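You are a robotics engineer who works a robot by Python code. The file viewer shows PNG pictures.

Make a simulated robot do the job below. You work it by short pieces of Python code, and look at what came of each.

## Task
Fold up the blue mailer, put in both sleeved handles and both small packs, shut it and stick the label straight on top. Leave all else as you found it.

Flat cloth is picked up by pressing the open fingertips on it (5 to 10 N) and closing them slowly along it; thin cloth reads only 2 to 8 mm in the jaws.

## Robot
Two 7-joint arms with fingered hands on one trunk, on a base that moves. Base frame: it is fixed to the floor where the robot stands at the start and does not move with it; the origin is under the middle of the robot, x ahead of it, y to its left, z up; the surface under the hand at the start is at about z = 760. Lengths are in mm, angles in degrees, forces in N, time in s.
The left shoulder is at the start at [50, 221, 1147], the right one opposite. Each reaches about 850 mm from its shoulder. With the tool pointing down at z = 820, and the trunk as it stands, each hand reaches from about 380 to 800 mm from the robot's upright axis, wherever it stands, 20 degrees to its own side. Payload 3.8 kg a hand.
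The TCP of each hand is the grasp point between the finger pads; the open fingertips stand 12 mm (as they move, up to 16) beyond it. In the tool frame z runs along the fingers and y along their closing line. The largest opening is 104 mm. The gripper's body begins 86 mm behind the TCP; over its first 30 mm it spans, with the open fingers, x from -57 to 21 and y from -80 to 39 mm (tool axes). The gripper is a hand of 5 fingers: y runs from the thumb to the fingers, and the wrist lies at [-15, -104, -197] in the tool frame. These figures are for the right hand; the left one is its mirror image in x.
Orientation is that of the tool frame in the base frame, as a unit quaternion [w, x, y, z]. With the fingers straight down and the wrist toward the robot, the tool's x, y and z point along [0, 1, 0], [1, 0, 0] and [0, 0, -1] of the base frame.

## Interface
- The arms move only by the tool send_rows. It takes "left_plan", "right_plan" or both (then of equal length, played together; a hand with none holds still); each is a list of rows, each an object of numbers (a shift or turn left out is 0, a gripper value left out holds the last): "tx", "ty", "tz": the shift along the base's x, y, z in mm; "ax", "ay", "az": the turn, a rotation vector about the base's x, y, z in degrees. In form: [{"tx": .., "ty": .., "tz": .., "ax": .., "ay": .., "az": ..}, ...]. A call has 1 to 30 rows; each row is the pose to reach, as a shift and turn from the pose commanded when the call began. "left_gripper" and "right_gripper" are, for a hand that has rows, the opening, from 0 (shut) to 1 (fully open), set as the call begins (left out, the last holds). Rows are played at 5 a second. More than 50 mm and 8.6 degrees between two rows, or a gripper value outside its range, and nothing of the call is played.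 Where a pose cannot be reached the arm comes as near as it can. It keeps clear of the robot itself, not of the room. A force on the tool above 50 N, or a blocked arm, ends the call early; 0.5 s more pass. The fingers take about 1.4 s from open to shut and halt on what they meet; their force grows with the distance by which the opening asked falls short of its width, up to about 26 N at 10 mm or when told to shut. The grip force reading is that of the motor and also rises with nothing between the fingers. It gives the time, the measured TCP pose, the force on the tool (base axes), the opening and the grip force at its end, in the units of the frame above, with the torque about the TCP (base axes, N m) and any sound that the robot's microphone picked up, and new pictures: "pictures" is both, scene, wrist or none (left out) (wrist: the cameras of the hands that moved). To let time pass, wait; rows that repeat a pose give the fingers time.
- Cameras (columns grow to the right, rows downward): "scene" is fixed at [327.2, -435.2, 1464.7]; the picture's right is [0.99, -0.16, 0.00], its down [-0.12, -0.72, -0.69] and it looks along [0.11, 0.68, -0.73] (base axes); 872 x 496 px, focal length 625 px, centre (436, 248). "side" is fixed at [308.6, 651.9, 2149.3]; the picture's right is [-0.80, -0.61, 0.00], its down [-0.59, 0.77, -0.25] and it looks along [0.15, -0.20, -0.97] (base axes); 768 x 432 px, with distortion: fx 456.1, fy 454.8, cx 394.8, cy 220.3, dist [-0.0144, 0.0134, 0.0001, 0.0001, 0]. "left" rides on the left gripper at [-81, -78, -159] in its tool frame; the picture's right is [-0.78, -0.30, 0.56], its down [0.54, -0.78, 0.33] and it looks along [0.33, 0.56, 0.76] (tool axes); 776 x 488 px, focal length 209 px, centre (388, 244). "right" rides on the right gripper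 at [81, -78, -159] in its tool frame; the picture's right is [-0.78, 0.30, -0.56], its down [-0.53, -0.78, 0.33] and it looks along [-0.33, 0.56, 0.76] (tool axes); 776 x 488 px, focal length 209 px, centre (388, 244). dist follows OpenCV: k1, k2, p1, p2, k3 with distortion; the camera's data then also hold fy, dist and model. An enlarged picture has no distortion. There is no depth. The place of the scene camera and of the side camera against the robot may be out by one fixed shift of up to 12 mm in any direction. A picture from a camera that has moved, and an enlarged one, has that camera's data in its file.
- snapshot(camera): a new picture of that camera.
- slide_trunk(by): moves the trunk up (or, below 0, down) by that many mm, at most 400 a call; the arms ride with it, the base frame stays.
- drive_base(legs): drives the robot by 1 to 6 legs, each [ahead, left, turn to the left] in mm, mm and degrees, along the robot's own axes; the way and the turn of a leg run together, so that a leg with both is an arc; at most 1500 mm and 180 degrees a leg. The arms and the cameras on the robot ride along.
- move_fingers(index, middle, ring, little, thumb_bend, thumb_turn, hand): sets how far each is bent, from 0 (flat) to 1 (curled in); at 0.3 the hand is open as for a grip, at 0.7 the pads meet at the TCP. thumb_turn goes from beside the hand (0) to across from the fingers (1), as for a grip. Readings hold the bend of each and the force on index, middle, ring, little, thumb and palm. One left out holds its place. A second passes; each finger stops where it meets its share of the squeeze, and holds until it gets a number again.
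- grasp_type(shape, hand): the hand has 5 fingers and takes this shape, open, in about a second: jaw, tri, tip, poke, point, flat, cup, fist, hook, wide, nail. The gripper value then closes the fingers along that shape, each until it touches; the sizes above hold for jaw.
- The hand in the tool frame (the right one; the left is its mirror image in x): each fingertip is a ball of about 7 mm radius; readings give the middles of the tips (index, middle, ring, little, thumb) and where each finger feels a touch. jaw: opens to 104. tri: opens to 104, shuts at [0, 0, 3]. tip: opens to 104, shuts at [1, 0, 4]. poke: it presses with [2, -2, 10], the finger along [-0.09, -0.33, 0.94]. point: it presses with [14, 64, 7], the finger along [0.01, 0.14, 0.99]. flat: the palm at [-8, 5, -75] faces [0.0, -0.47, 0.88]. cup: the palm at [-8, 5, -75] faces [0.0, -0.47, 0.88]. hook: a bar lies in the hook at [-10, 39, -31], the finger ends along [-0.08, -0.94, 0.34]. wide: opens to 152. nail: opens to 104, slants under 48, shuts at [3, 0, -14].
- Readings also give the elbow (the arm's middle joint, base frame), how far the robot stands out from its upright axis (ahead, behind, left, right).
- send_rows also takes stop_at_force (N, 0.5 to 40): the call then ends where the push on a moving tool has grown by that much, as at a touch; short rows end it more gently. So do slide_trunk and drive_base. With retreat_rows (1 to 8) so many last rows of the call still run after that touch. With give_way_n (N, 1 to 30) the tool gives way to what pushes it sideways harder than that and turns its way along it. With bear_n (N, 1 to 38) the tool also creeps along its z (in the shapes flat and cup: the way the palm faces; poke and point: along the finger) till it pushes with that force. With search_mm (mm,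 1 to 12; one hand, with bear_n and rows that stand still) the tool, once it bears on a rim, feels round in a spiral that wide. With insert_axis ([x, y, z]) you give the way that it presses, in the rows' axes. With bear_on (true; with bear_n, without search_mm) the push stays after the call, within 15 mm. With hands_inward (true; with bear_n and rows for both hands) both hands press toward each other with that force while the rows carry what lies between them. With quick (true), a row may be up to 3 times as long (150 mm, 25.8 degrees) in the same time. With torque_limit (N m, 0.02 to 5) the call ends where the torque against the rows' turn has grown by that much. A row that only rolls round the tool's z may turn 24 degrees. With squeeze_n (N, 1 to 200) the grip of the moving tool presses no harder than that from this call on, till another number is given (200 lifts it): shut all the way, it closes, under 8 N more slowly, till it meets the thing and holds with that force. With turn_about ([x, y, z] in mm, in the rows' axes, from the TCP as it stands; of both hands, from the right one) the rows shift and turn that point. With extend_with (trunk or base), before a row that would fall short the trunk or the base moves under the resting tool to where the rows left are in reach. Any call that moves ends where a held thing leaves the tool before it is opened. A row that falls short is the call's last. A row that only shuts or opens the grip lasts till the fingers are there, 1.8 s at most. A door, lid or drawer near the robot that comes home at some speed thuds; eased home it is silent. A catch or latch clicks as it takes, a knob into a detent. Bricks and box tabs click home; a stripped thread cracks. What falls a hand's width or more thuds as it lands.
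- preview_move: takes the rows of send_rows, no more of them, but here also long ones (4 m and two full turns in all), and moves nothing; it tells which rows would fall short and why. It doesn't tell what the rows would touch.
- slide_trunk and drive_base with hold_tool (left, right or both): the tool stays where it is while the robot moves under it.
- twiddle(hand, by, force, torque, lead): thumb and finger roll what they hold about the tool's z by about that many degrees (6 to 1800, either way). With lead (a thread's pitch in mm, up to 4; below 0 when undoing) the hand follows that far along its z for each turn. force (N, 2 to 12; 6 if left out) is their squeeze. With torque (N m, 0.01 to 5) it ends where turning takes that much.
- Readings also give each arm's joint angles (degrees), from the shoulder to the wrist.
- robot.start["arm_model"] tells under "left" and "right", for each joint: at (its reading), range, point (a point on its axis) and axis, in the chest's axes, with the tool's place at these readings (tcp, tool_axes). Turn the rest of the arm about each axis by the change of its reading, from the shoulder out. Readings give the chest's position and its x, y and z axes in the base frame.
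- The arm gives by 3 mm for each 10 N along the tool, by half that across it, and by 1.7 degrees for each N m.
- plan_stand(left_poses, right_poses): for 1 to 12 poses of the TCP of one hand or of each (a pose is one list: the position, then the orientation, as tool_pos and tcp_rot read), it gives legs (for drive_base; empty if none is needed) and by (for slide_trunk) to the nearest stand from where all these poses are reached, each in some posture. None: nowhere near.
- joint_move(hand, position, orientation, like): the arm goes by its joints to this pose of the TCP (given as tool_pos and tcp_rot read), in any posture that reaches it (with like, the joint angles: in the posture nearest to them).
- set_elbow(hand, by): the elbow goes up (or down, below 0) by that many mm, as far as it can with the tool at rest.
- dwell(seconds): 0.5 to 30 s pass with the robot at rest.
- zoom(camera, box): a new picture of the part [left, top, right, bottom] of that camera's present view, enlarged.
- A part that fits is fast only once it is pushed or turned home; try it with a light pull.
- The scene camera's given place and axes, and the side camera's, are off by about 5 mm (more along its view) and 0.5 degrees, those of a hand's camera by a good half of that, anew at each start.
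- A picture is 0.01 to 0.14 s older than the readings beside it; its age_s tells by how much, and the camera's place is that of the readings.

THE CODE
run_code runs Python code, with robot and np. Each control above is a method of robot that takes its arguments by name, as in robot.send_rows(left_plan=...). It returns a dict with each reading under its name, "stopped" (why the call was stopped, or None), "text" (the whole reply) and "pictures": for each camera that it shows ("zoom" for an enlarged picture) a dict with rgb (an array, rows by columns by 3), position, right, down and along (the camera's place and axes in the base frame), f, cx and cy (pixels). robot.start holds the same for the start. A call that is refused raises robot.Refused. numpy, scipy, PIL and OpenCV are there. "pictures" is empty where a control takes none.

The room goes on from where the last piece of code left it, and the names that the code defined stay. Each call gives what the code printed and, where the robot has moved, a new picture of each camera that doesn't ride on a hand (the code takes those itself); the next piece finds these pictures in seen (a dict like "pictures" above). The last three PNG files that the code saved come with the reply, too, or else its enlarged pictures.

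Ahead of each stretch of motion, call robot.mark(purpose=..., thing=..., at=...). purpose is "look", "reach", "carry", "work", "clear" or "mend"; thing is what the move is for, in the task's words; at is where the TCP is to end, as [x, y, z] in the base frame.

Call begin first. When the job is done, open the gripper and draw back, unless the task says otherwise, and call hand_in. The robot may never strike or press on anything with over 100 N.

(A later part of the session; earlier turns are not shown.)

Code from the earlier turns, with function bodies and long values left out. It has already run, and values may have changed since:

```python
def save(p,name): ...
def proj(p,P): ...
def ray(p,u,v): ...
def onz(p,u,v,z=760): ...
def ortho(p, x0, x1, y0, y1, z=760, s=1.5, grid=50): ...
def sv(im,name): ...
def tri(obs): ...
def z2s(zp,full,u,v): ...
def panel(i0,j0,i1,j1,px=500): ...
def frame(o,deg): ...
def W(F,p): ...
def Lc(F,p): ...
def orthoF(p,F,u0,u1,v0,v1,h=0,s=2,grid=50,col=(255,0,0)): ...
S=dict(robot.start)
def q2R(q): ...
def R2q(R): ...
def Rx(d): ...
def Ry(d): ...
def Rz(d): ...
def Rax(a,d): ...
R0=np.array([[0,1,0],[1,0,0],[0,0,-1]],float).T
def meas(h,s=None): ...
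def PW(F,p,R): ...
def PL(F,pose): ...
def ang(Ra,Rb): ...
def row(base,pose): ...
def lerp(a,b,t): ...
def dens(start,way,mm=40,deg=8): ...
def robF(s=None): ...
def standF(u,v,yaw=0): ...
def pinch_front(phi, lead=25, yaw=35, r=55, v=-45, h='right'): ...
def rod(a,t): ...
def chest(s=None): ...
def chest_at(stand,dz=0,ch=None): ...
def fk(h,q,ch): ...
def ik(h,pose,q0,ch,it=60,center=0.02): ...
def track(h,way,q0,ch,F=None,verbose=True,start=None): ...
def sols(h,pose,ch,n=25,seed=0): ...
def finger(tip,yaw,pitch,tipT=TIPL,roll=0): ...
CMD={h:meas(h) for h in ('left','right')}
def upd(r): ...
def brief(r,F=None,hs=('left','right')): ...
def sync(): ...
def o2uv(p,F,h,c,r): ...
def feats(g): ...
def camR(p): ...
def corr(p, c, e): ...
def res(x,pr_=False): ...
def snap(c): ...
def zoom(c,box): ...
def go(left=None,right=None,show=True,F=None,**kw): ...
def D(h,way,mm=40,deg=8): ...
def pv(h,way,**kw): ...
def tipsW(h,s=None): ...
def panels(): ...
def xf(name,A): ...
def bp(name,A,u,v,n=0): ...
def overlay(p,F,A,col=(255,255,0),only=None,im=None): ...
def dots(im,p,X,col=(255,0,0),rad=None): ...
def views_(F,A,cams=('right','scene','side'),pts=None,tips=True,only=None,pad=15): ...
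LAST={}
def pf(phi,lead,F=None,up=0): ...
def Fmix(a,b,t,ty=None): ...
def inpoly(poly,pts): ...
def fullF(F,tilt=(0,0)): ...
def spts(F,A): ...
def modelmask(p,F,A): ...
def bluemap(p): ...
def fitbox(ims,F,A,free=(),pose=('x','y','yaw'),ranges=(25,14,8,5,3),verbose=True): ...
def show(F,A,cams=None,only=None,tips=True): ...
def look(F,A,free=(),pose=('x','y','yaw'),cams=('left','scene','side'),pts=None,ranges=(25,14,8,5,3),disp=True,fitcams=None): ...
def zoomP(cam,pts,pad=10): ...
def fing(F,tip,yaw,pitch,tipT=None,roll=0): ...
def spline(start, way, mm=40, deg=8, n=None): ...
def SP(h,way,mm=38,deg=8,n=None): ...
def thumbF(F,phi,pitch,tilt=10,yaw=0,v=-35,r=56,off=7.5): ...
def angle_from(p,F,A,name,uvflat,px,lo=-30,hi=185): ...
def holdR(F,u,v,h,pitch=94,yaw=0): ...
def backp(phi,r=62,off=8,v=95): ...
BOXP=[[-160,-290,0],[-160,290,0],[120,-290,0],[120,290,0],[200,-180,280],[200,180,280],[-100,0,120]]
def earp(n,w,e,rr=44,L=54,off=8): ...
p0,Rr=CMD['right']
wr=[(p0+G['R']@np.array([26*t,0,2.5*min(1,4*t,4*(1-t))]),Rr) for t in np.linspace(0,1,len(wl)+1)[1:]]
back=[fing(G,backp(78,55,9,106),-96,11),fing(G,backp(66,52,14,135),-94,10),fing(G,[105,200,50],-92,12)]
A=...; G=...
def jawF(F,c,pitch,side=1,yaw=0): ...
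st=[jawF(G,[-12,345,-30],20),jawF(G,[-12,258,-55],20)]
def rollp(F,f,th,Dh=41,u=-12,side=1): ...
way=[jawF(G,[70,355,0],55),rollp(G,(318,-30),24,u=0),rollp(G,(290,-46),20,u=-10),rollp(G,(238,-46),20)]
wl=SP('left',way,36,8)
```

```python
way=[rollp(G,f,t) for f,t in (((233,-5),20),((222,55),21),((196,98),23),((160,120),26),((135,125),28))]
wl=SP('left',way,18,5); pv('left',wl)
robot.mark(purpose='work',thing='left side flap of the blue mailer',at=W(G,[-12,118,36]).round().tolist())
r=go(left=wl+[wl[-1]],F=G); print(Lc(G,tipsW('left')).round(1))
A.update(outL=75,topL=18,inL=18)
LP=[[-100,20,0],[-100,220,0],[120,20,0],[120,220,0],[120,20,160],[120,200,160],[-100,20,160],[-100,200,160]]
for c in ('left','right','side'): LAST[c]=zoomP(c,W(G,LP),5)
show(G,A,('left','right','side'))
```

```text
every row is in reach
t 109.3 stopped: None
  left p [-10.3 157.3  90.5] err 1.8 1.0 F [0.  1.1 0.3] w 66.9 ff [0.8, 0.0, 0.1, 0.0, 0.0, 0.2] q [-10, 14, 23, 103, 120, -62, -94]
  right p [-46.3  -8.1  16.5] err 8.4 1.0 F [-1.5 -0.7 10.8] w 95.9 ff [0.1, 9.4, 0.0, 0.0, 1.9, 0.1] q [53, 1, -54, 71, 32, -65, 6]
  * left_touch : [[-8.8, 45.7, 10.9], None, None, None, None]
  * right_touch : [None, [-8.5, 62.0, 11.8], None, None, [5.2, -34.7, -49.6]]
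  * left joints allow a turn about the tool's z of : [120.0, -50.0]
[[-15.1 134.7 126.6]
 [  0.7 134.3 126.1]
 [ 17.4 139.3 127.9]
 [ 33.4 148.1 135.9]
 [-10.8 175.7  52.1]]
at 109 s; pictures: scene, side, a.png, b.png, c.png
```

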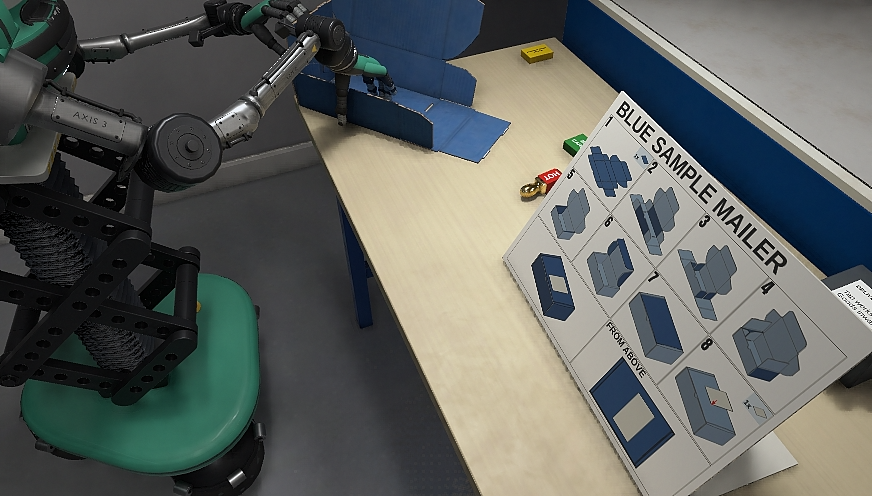

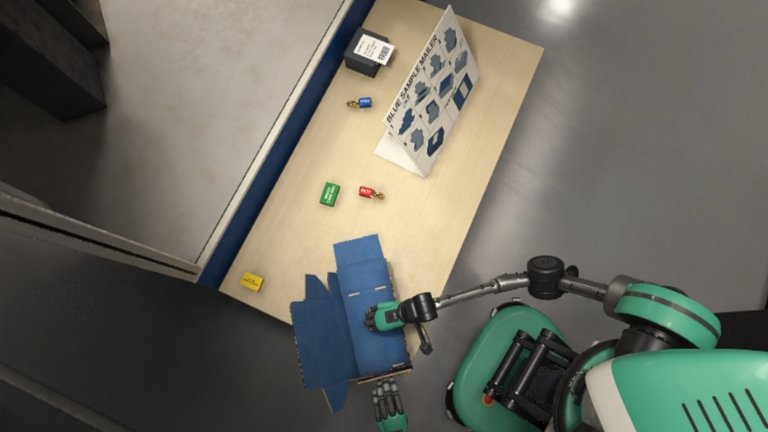

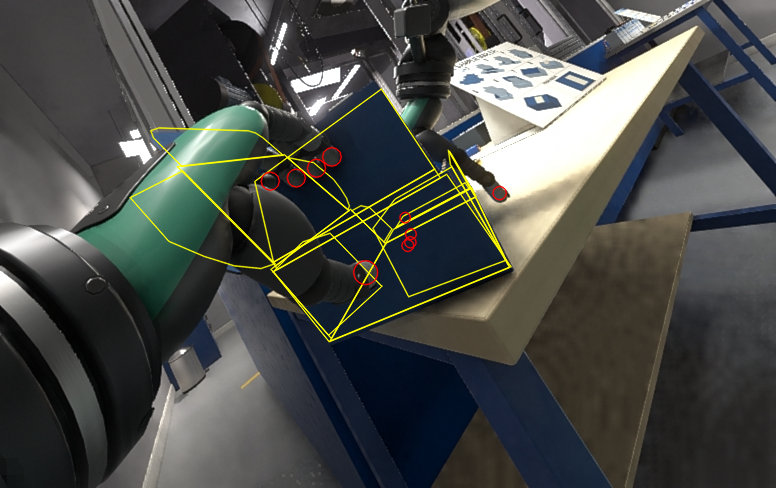

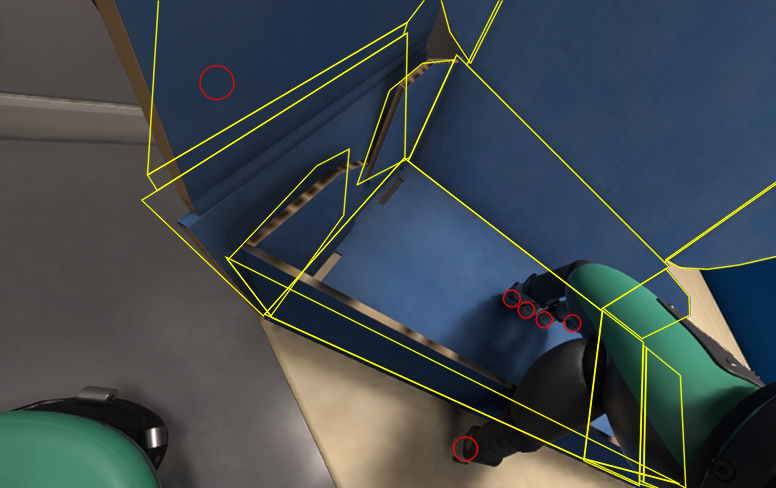

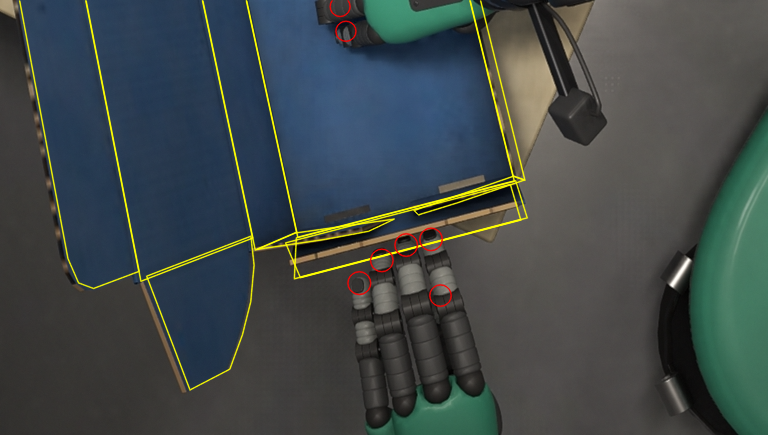

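```python
way=[rollp(G,f,t) for f,t in (((112,126),30),((90,119),33),((75,104),42),((69,90),48))]
wl=SP('left',way,11,4)
r=go(left=wl+[wl[-1]]*2,F=G); print(Lc(G,tipsW('left')).round(1))
A.update(outL=90,topL=45,inL=45,front=90,eBL=90,eFL=90)
LP=[[-100,20,0],[-100,160,0],[120,20,0],[120,160,0],[120,20,120],[120,160,120],[-100,20,120],[-100,160,120]]
for c in ('left','right','side'): LAST[c]=zoomP(c,W(G,LP),5)
show(G,A,('left','right','side'))
```

```text
t 114.0 stopped: None
  left p [-11.6 100.9  70.2] err 4.8 1.7 F [-0.   5.1  7.4] w 69.1 ff [2.6, 5.6, 0.1, 0.0, 0.0, 0.0] q [-6, 27, 10, 109, 98, -45, -70]
  right p [-46.6  -7.8  16.4] err 8.3 1.0 F [-0.7 -1.2  9.5] w 93.6 ff [0.0, 9.3, 0.1, 0.0, 0.8, 0.1] q [53, 1, -54, 71, 32, -65, 6]
  * left_mean force : [-4.05, 3.08, 7.12]
  * left_touch : [[-5.7, 39.5, 9.1], [11.0, 44.0, 11.7], None, None, None]
  * right_mean force : [0.44, -1.26, 9.79]
  * right_touch : [None, [-8.8, 62.3, 11.4], None, None, [6.0, -35.9, -50.8]]
  * left joints allow a turn about the tool's z of : [160.0, -60.0]
[[-17.6  67.1  97.1]
 [ -0.7  66.3  97. ]
 [ 16.1  71.7  99.7]
 [ 32.1  77.5 110.2]
 [-12.1 130.9  40. ]]
at 114 s; pictures: scene, side, a.png, b.png, c.png
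```

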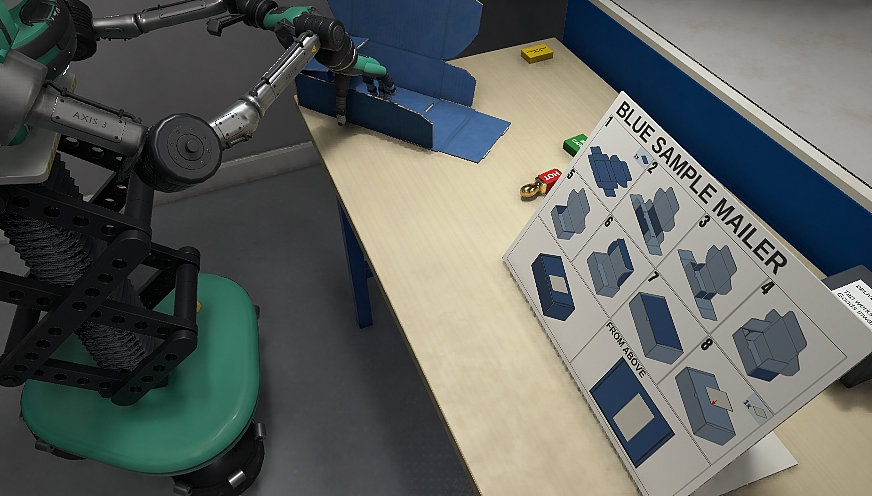

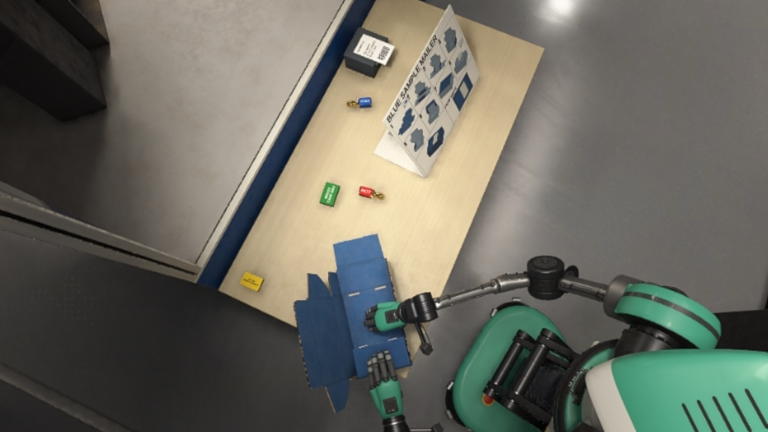

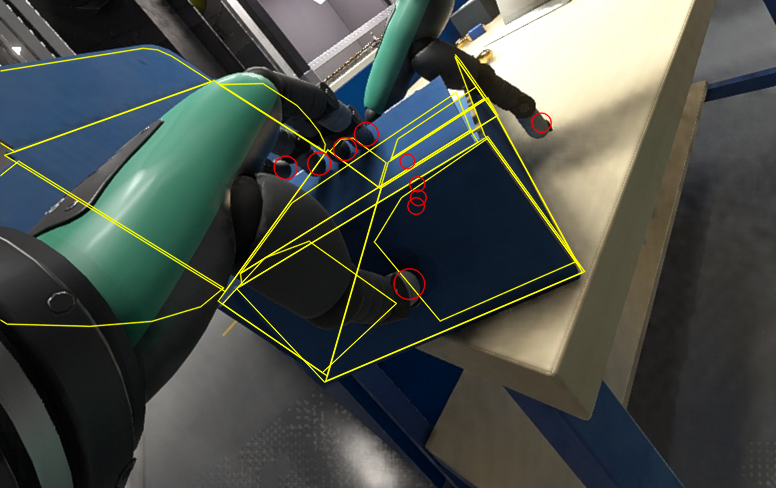

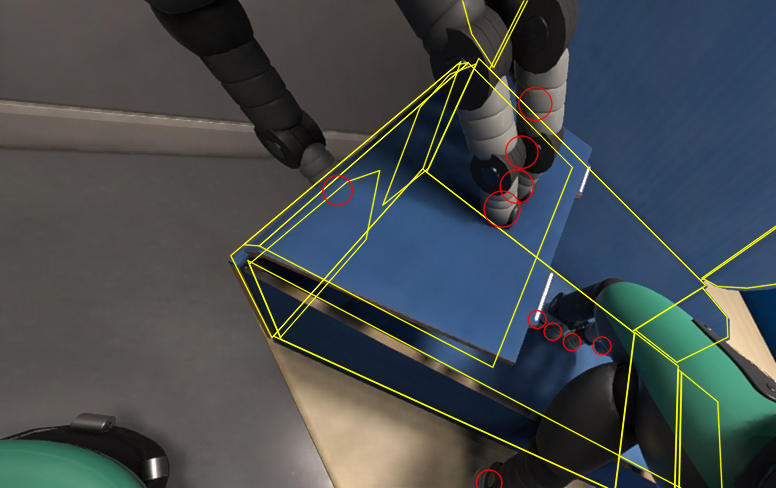

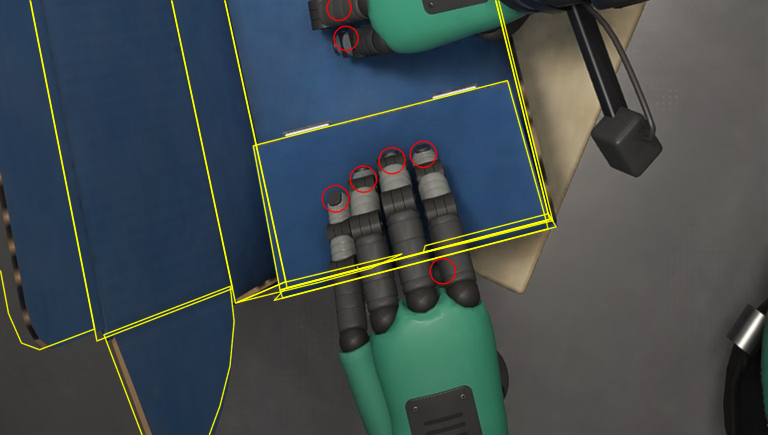

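```python
def roll2(F,f,tb,u=-12,side=1):
    f=np.array(f,float); tb=np.array(tb,float); d=f-tb; Dd=np.linalg.norm(d); th=np.degrees(np.arctan2(-d[0],d[1]))+np.degrees(np.arctan2(2.5,Dd))*-1
    return rollp(F,f,th,Dd/2,u,side),float(np.clip((Dd-16)/104,0,1)),th
G,A=look(G,A,['back'],pose=(),cams=('scene','side'),pts=BOXP,ranges=(8,5,3),disp=False)
ps,gr,th=roll2(G,(67,72),(131,36)); print(gr,th)
r=go(left=D('left',[ps],5,3)+[ps]*2,left_gripper=gr,F=G); print(Lc(G,tipsW('left')).round(1))
G,A=look(G,A,['back'],pose=(),cams=('scene','side'),pts=BOXP,ranges=(14,8,5,3),disp=False)
A.update(topL=52,inL=52)
for c in ('left','right','side'): LAST[c]=zoomP(c,W(G,LP),5)
show(G,A,('left','right','side'))
```

```text
fit T [ 44.8 146.8   0. ] yaw 36.9 {'back': 75.7} n 488 med 0.75 inl 0.62
0.5522138365648392 58.69231213775695
t 118.6 stopped: stopped in row 6 (left hand): the held thing left the tool; the commanded pose is now the measured one
  left p [-11.3  98.1  72.8] err 0.0 0.0 F [-0.9  1.6  6.4] w 60.5 ff [3.1, 3.3, 0.1, 0.1, 0.6, 0.0] q [-4, 34, 6, 112, 87, -44, -56]
  right p [-44.4  -8.8  16.8] err 8.9 1.5 F [-0.4 -1.1  2.8] w 92.8 ff [0.1, 2.7, 0.0, 0.1, 0.9, 0.0] q [53, 1, -54, 71, 32, -65, 6]
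  * left_mean force : [-8.72, 4.71, 22.92]
  * left_touch : [[-6.2, 37.6, 8.3], [8.9, 41.4, 11.4], None, None, [0.6, -28.3, 7.3]]
  * right_mean force : [3.02, 0.79, 8.14]
  * right_touch : [None, [-8.5, 58.6, 12.4], None, None, [5.3, -37.0, -49.3]]
  * left joints allow a turn about the tool's z of : [170.0, -60.0]
  * stopped in row 6 (left hand) : the held thing left the tool; the commanded pose is now the measured one
[[-17.   63.6  93.3]
 [ -0.6  62.   94.7]
 [ 15.3  68.7  94. ]
 [ 31.5  74.8 105.2]
 [-11.1 124.5  50.7]]
fit T [ 44.8 146.8   0. ] yaw 36.9 {'back': 75.7} n 462 med 1.25 inl 0.45
at 119 s; pictures: scene, side, a.png, b.png, c.png
```

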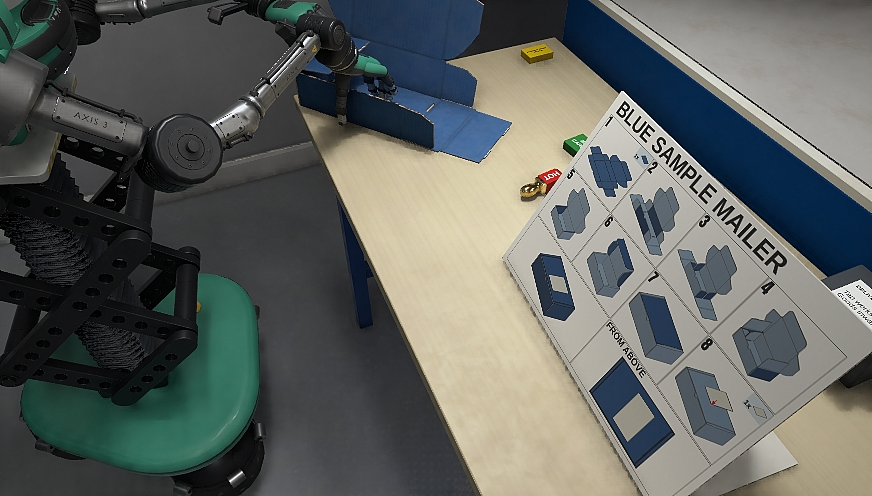

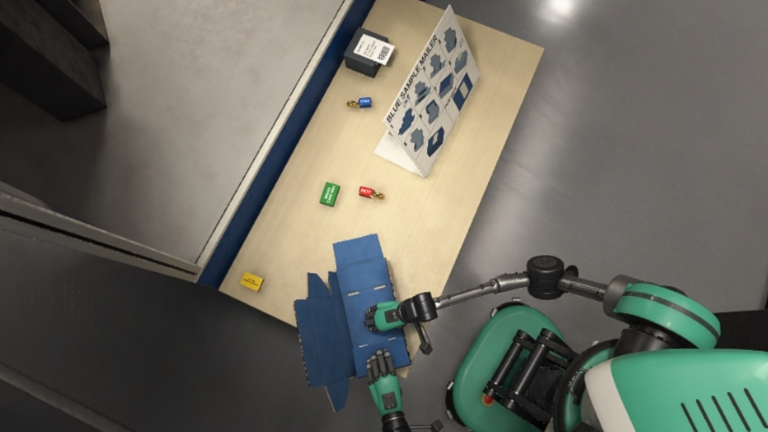

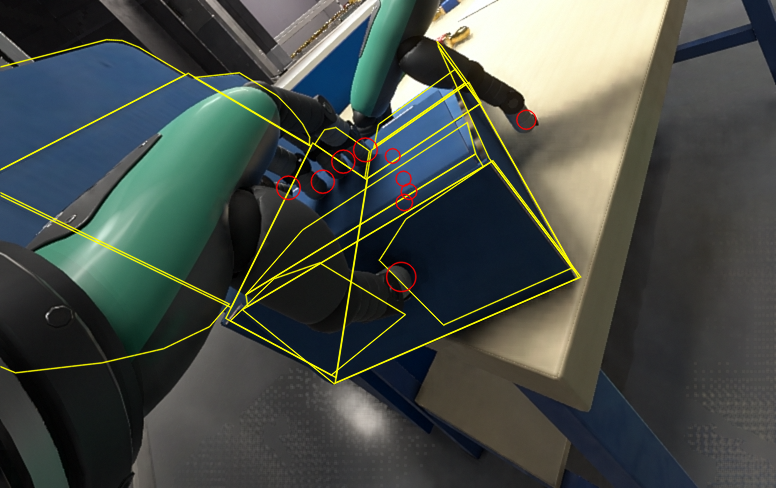

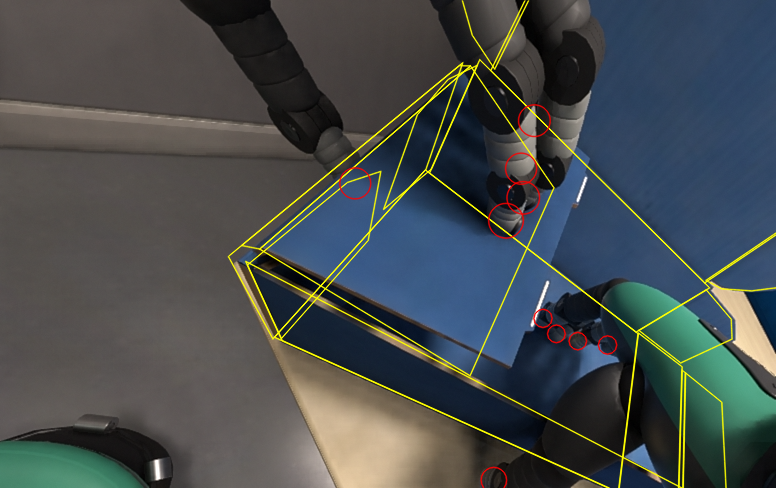

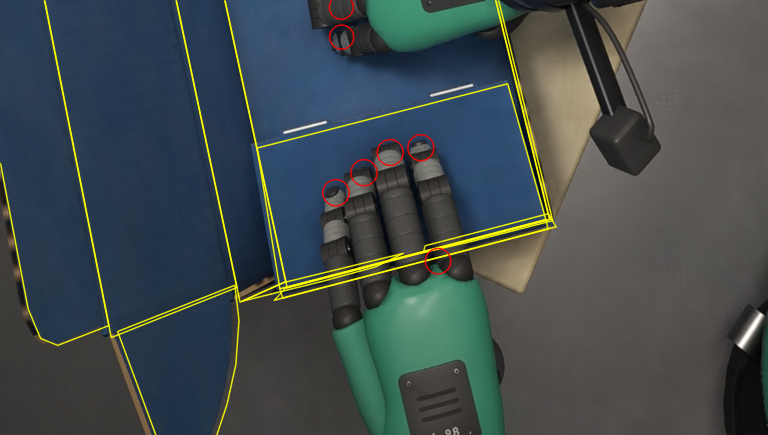

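```python
sync()
print(S['left_fingertips'])
THL=np.array(S['left_fingertips'][4])
def byThumb(F,tb,yaw,th,tipT=None):
    R=Rz(yaw)@Ry(th-90)@R0
    return PW(F,np.array(tb,float)-R@(THL if tipT is None else tipT),R)
way=[byThumb(G,tb,y,t) for tb,y,t in (((-14,130,56),-89,57),((-58,134,59),-73,57),((-85,133,62),-59,58),((-93,119,64),-51,58),((-88.5,104,64),-45,58))]
FT=np.array(S['left_fingertips'])
for p,R in way: print(Lc(G,p+FT@R.T).round().tolist())
wl=SP('left',way,16,6); pv('left',wl); track('left',way,S['left_joint angles'],chest())
p0,Rr=CMD['right']; wr=[(p0-[0,0,3.5],Rr)]*len(wl)
```

```text
[[-5.7, 40.0, 3.4], [10.7, 42.1, 3.4], [26.7, 36.2, 0.3], [43.0, 37.8, -12.2], [0.2, -34.4, 2.5]]
[[-19.0, 67.0, 96.0], [-2.0, 66.0, 97.0], [14.0, 72.0, 96.0], [30.0, 78.0, 108.0], [-14.0, 130.0, 56.0]]
[[-45.0, 72.0, 99.0], [-29.0, 75.0, 100.0], [-16.0, 86.0, 99.0], [-2.0, 96.0, 111.0], [-58.0, 134.0, 59.0]]
[[-57.0, 75.0, 101.0], [-42.0, 82.0, 102.0], [-32.0, 96.0, 101.0], [-21.0, 109.0, 113.0], [-85.0, 133.0, 62.0]]
[[-58.0, 66.0, 103.0], [-44.0, 75.0, 104.0], [-35.0, 90.0, 103.0], [-26.0, 104.0, 115.0], [-93.0, 119.0, 64.0]]
[[-48.0, 55.0, 103.0], [-35.0, 65.0, 104.0], [-28.0, 81.0, 103.0], [-20.0, 96.0, 115.0], [-88.0, 104.0, 64.0]]
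every row is in reach
[ -5  36   6 114  83 -44 -49] err 0 0 worst 0 elbow [-449.  477.  148.] wrist [-136.  384.  185.]
[-16  25   5 130  47 -37 -22] err 0 0 worst 0 elbow [-513.  444.  133.] wrist [-209.  330.  188.]
[-20   8   0 137  16 -40  -9] err 0 0 worst 0 elbow [-559.  362.  116.] wrist [-251.  278.  194.]
[-20  -1  -5 138  -2 -41  -1] err 0 0 worst 0 elbow [-567.  315.  113.] wrist [-258.  241.  196.]
[-17  -4  -9 135 -16 -42   8] err 0 0 worst 0 elbow [-557.  294.  109.] wrist [-250.  215.  196.]
at 121 s; pictures: scene, side
```

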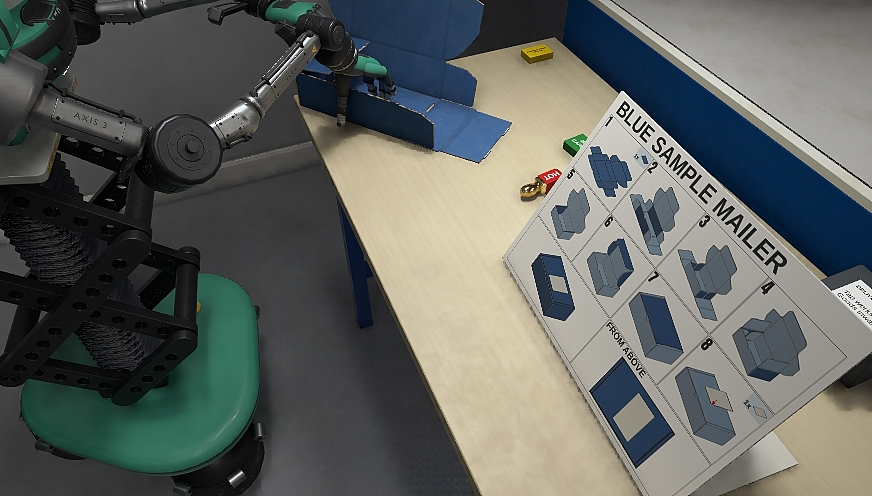

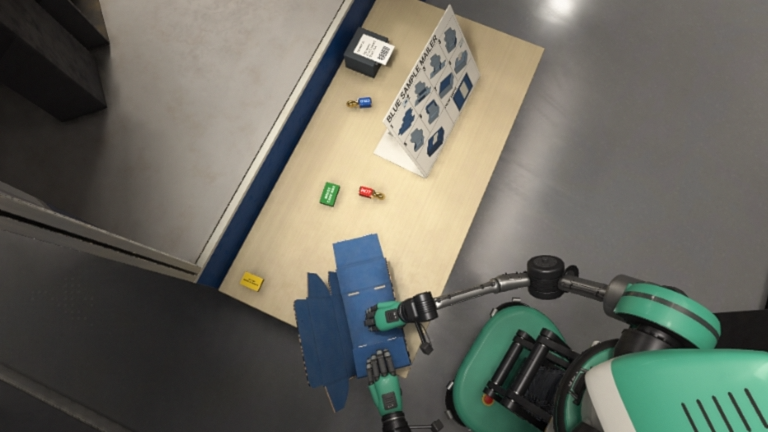

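```python
A.update(topL=43,inL=43,back=75.7,front=89)
G,A=look(G,A,['back'],cams=('scene','side'),pts=BOXP,ranges=(8,5,3),disp=False)
THL=np.array([0.2,-36,2.5])
way=[byThumb(G,tb,y,t) for tb,y,t in (((-14,130,56),-89,57),((-58,134,58),-77,58),((-85,133,60),-64,59),((-93,119,61),-55,59),((-88,105,61),-50,59))]
wl=SP('left',way,16,6)
robot.mark(purpose='mend',thing='front wall of the blue mailer',at=wl[-1][0].round().tolist())
p0,Rr=CMD['right']; wl=wl+[wl[-1]]; wr=[(p0-[0,0,3.5],Rr)]*len(wl)
r=go(left=wl,right=wr,F=G); print(Lc(G,tipsW('left')).round(1))
A.update(topL=38,inL=38)
for c in ('left','right','side'): LAST[c]=zoomP(c,W(G,LP),5)
show(G,A,('left','right','side'))
```

```text
fit T [ 47.4 146.    0. ] yaw 36.9 {'back': 76.1} n 480 med 0.74 inl 0.65
t 124.5 stopped: stopped in row 3 (left hand): the held thing left the tool; the commanded pose is now the measured one
  left p [-23.  103.8  78.8] err 0.0 0.0 F [ 0.2 -0.1  5.1] w 56.8 ff [0.1, 3.9, 0.0, 0.0, 0.0, 0.1] q [-8, 35, 6, 119, 73, -40, -39]
  right p [-43.7  -5.6  15.7] err 0.0 0.0 F [-2.  -0.9  1.4] w 93.9 ff [0.0, 0.2, 0.0, 0.1, 2.6, 0.0] q [53, 1, -54, 71, 32, -64, 6]
  * left_touch : [None, [10.6, 35.4, 12.3], None, None, None]
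  * right_touch : [None, None, None, None, [4.1, -37.4, -51.9]]
  * left joints allow a turn about the tool's z of : [180.0, -50.0]
  * right joints allow a turn about the tool's z of : [70.0, -50.0]
  * stopped in row 3 (left hand) : the held thing left the tool; the commanded pose is now the measured one
[[-25.9  70.8  93.9]
 [ -8.6  71.9  94.8]
 [  6.8  76.   97.9]
 [ 22.7  81.9 110. ]
 [-27.  132.3  57.2]]
at 125 s; pictures: scene, side, a.png, b.png, c.png
```

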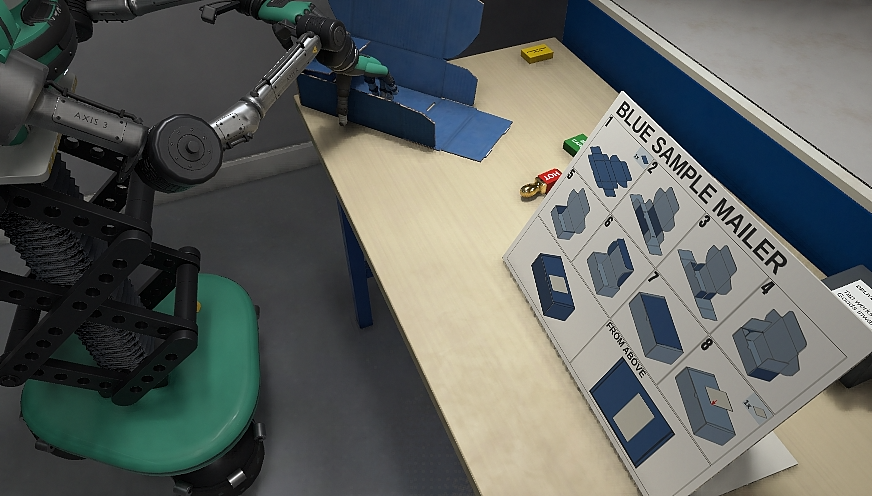

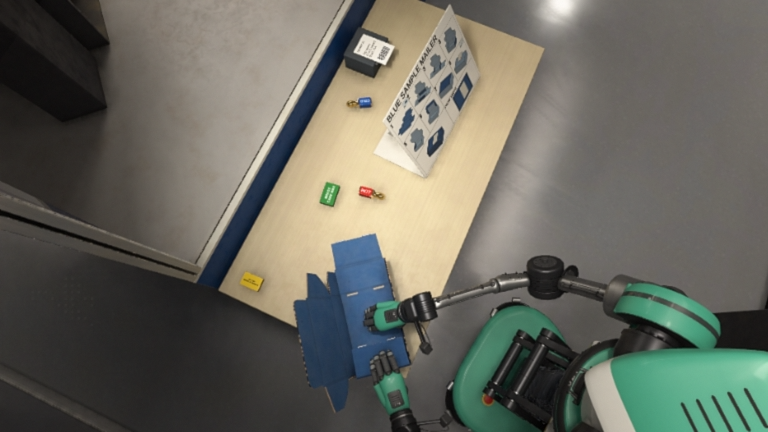

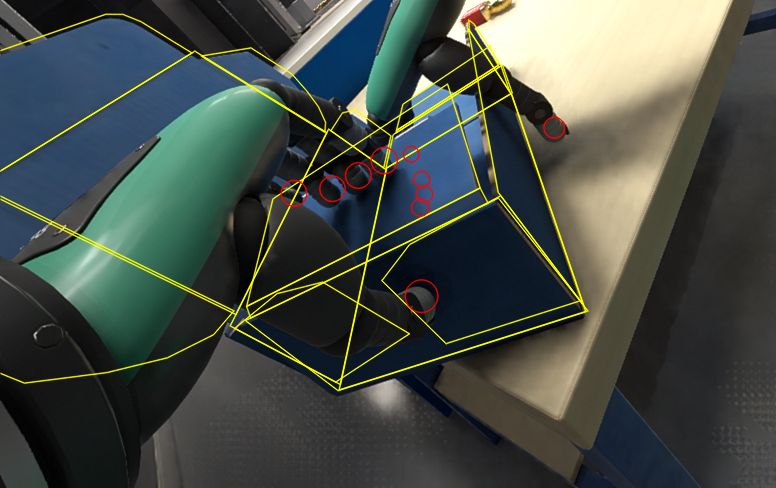

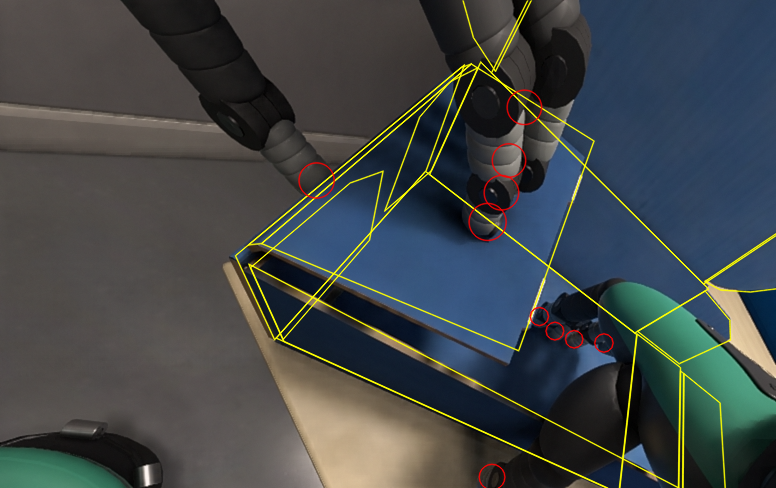

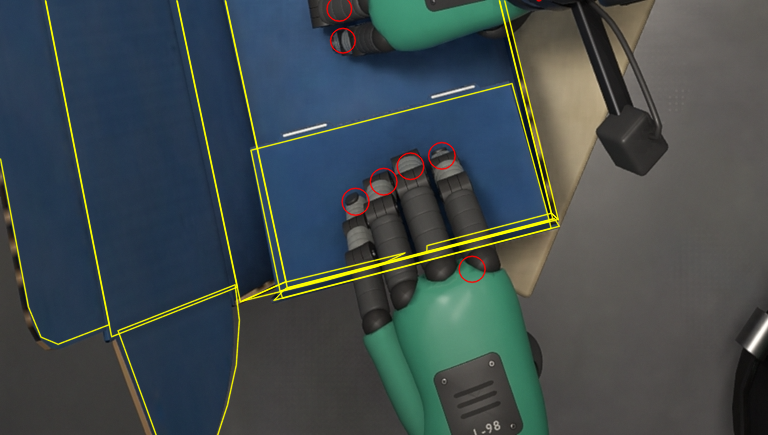

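```python
sync()
G,A=look(G,A,['back'],cams=('scene','side'),pts=BOXP,ranges=(8,5,3),disp=False)
way=[byThumb(G,tb,y,t) for tb,y,t in (((-58,135,58),-77,58),((-85,134,60),-64,59),((-93,119,61),-55,59),((-88,105,61),-50,59))]
wl=SP('left',way,16,6)
p0,Rr=CMD['right']; wl=wl+[wl[-1]]; wr=[(p0-[0,0,4],Rr)]*len(wl)
r=go(left=wl,right=wr,F=G); print(Lc(G,tipsW('left')).round(1))
G,A=look(G,A,['back'],cams=('scene','side'),pts=BOXP,ranges=(8,5,3),disp=False)
for c in ('left','right','side'): LAST[c]=zoomP(c,W(G,LP),5)
show(G,A,('left','right','side'))
```

```text
fit T [ 49.  147.5   0. ] yaw 37.2 {'back': 76.7} n 457 med 0.73 inl 0.67
t 129.9 stopped: None
  left p [-72.8  83.6  78.6] err 5.0 0.4 F [-0.1  0.8  1.6] w 56.2 ff [0.1, 1.3, 0.0, 0.1, 0.0, 0.0] q [-15, 0, -7, 134, -6, -44, 4]
  right p [-46.   -6.2  14.3] err 2.7 0.3 F [-1.2 -1.4  6.1] w 93.7 ff [0.1, 3.6, 0.0, 0.1, 3.1, 0.0] q [53, 1, -54, 71, 32, -64, 6]
  * left_touch : [None, [6.3, 34.5, 12.1], None, None, None]
  * right_touch : [None, [-9.1, 62.1, 11.3], None, None, [9.3, -36.0, -56.6]]
  * left joints allow a turn about the tool's z of : [300.0, 0.0]
  * right joints allow a turn about the tool's z of : [40.0, -50.0]
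[[-55.8  54.9  94. ]
 [-43.2  66.1  93. ]
 [-32.3  76.6  96.8]
 [-22.1  90.1 109.1]
 [-92.3 105.7  57.9]]
fit T [ 48.7 147.3   0. ] yaw 37.3 {'back': 77.0} n 421 med 0.73 inl 0.66
at 131 s; pictures: scene, side, a.png, b.png, c.png
```

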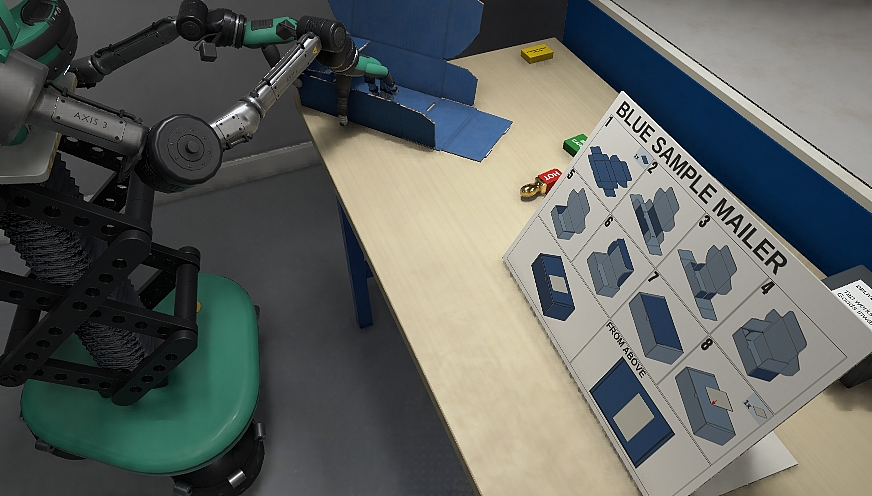

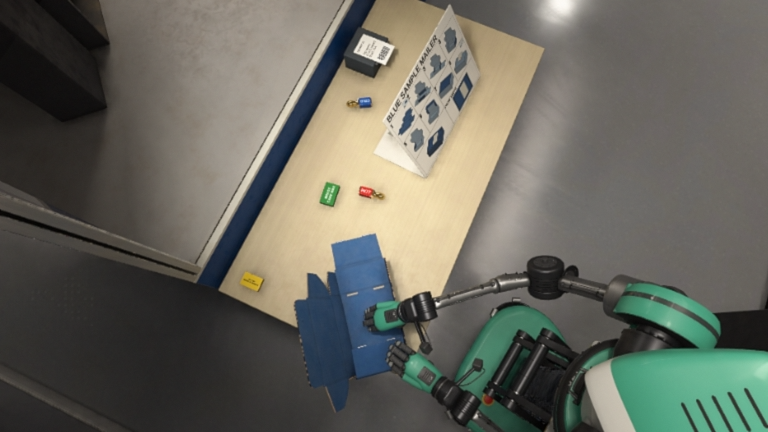

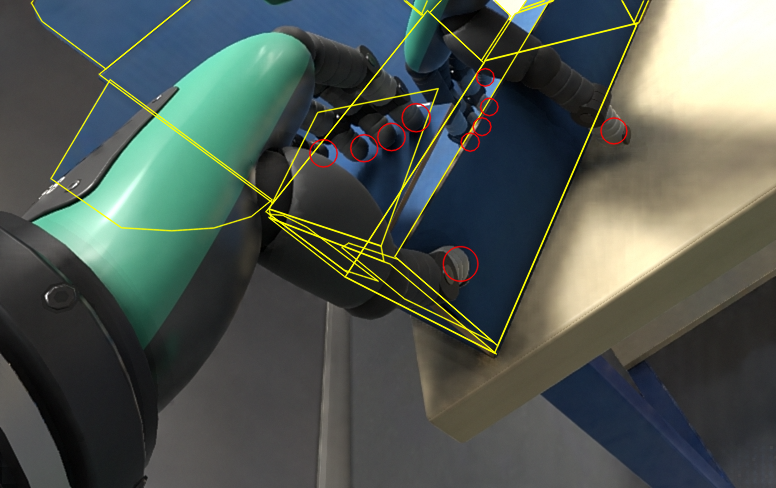

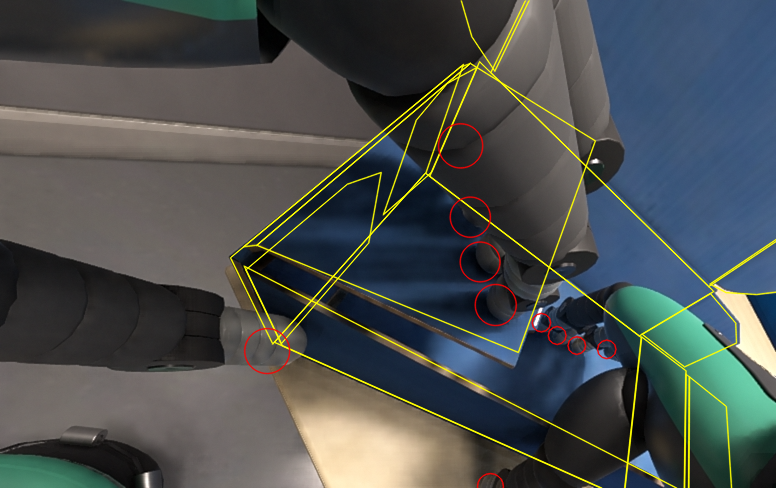

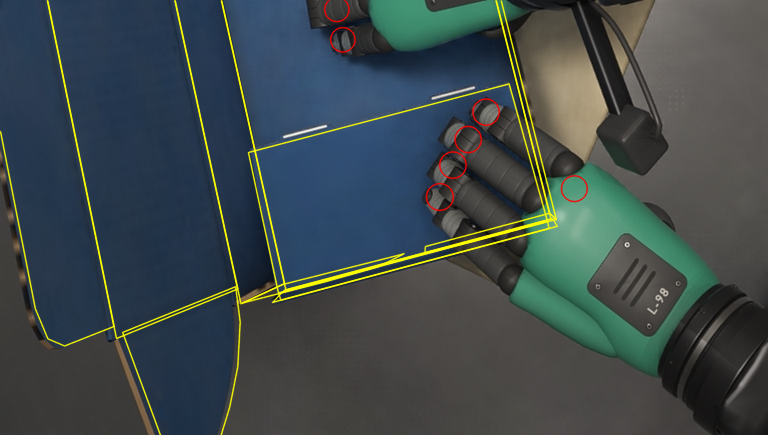

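```python
G,A=look(G,A,['back','lid'],pose=(),cams=('scene','side'),pts=BOXP,ranges=(8,5,3),disp=False)
top=bp('tuck',A,375,-55); print(A,top)
MID6=np.array([-11,38.5,4.])
def byMid(F,tip,yaw,th,tipT=MID6):
    R=Rz(yaw)@Ry(th-90)@R0
    return PW(F,np.array(tip,float)-R@tipT,R)
p0,Rr=CMD['right']
way=[(p0+G['R']@np.array([-6,-3,40]),Rr),byMid(G,[-5,-35,125],-5,85),byMid(G,[70,-48,250],-12,66),byMid(G,top+[-25,0,24],-15,60),byMid(G,top+[20,0,20],-15,60),byMid(G,top+[21,0,-14],-15,60)]
wr=SP('right',way,32,7); pv('right',wr); track('right',way,S['right_joint angles'],chest())
print(len(wr))
```

```text
fit T [ 48.7 147.3   0. ] yaw 37.3 {'back': 74.8, 'lid': -0.9} n 422 med 0.75 inl 0.68
{'front': 89, 'back': np.float64(74.79286562574187), 'lid': np.float64(-0.8884501928056521), 'eBL': 90, 'eFL': 90, 'outL': 90, 'topL': 38, 'inL': 38} [158.09914882 -55.         288.12316299]
every row is in reach
[ 56   3 -54  76  35 -68   8] err 0 0 worst 0 elbow [-311. -163.  202.] wrist [-59.  42. 253.]
[ 60   7 -54  84  37 -69  14] err 0 0 worst 0 elbow [-301. -186.  221.] wrist [-67.  28. 313.]
[ 71   3 -56  79  28 -57  28] err 0 0 worst 0 elbow [-272. -168.  267.] wrist [-57.  57. 376.]
[ 83  -7 -61  60  28 -48  34] err 0 0 worst 0 elbow [-250. -122.  328.] wrist [-18.  95. 415.]
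[ 92 -19 -65  34  38 -36  28] err 0 0 worst 0 elbow [-253.  -60.  370.] wrist [ 18. 123. 411.]
[ 89 -19 -69  33  37 -33  31] err 0 0 worst 0 elbow [-254.  -61.  357.] wrist [ 18. 123. 377.]
14
at 134 s; pictures: scene, side, 344_zoom.png, 346_zoom.png
```

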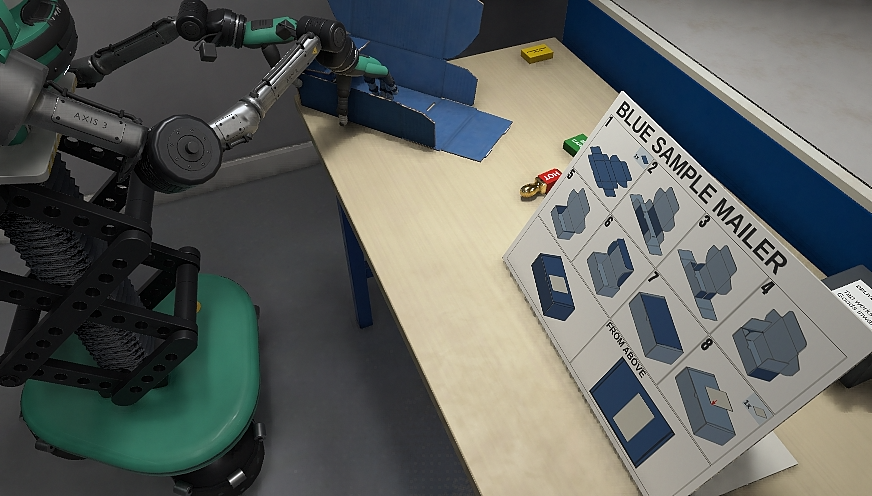

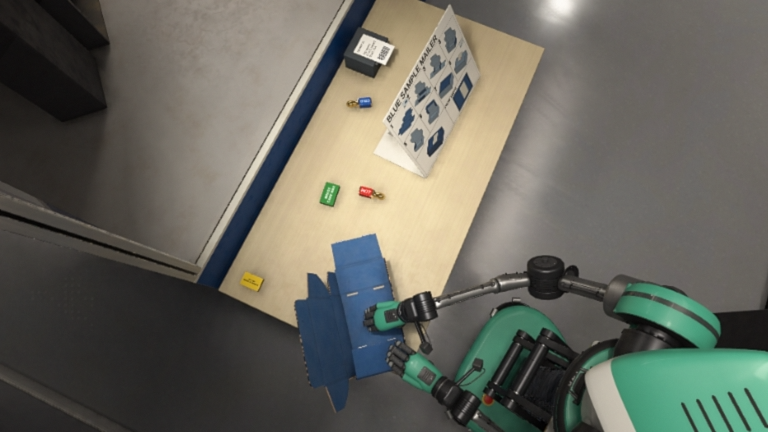

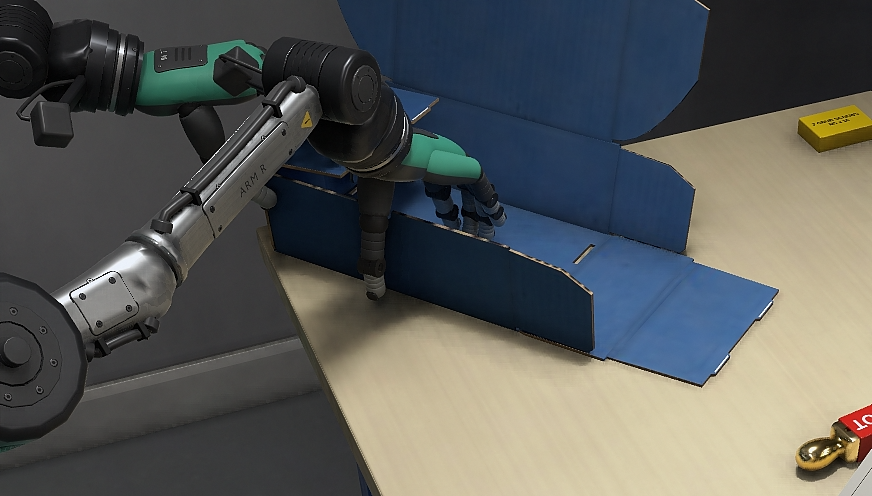

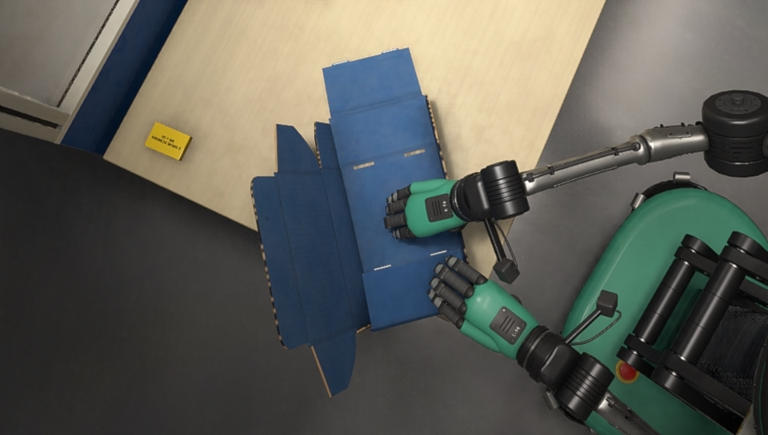

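```python
_go=go
def go(left=None,right=None,**kw):
    r=_go(left=left,right=right,**kw)
    if r.get('stopped'): sync()
    return r
top=bp('tuck',A,375,-70)
p0,Rr=CMD['right']
w1=SP('right',[(p0+G['R']@np.array([0,0,8]),Rr),(p0+G['R']@np.array([-6,-5,44]),Rr),byMid(G,[-5,-42,130],-4,85)],30,7)
lp=byThumb(G,(-85.5,105,65),-50,59)
robot.mark(purpose='mend',thing='back wall of the blue mailer',at=byMid(G,top+[21,0,-14],-12,60)[0].round().tolist())
r=go(left=[lp]*len(w1),right=w1,right_gripper=1.0,F=G); print(Lc(G,tipsW('left')).round(1))
way=[byMid(G,[70,-60,250],-10,66),byMid(G,top+[-25,0,24],-12,60),byMid(G,top+[20,0,20],-12,60),byMid(G,top+[21,0,-14],-12,60)]
if not r['stopped']:
    r=go(right=SP('right',way,32,7),right_gripper=0.6,F=G); print(Lc(G,tipsW('right')).round(1))
G,A=look(G,A,['back','front'],cams=('right','scene','side'),pts=BOXP,ranges=(8,5,3),fitcams=('scene','side'))
```

```text
t 136.1 stopped: None
  left p [-68.7  81.2  83.7] err 3.0 0.6 F [-0.4  0.   0.7] w 57.0 ff [0.8, 0.0, 0.0, 0.0, 0.3, 0.0] q [-14, 2, -8, 135, -7, -45, 6]
  right p [-43.7 -30.1 130.2] err 2.0 0.4 F [0.4 0.6 0.2] w 98.2 ff [0.0, 0.0, 0.1, 0.1, 0.0, 0.0] q [58, 4, -48, 83, 34, -72, 8]
  * left_touch : [[-9.2, 35.6, 11.0], None, None, None, [6.4, -31.3, 4.4]]
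  * left joints allow a turn about the tool's z of : [300.0, 0.0]
  * right joints allow a turn about the tool's z of : [100.0, -70.0]
[[-51.6  52.4  98.9]
 [-39.9  63.1  99.5]
 [-28.1  74.2 101.8]
 [-17.9  87.6 114.1]
 [-87.8 103.6  63.9]]
t 138.6 stopped: None
  left p [-70.4  81.6  84.3] err 4.1 0.6 F [0.1 0.6 0.6] w 56.8 ff [1.0, 0.0, 0.0, 0.1, 0.4, 0.1] q [-14, 2, -8, 135, -7, -45, 6]
  right p [143.3 -49.6 259.4] err 4.3 0.5 F [0.8 0.3 1.2] w 62.2 ff [0.0, 0.0, 1.0, 1.1, 0.1, 0.0] q [91, -16, -71, 34, 48, -31, 23]
  * left_touch : [[-9.6, 37.1, 11.2], None, None, None, [4.3, -32.3, 4.0]]
  * right_touch : [None, None, [-28.4, 38.0, -7.0], [-40.4, 36.5, -5.8], None]
  * right joints allow a turn about the tool's z of : [30.0, 0.0]
[[179.3 -50.9 274.2]
 [175.3 -67.8 274.6]
 [171.8 -84.8 278.5]
 [160.9 -95.6 287.3]
 [111.6 -43.9 238.3]]
fit T [ 50.4 148.7   0. ] yaw 36.6 {'back': 74.1, 'front': 86.4} n 437 med 0.83 inl 0.58
at 139 s; pictures: scene, side, a.png, b.png, c.png
```

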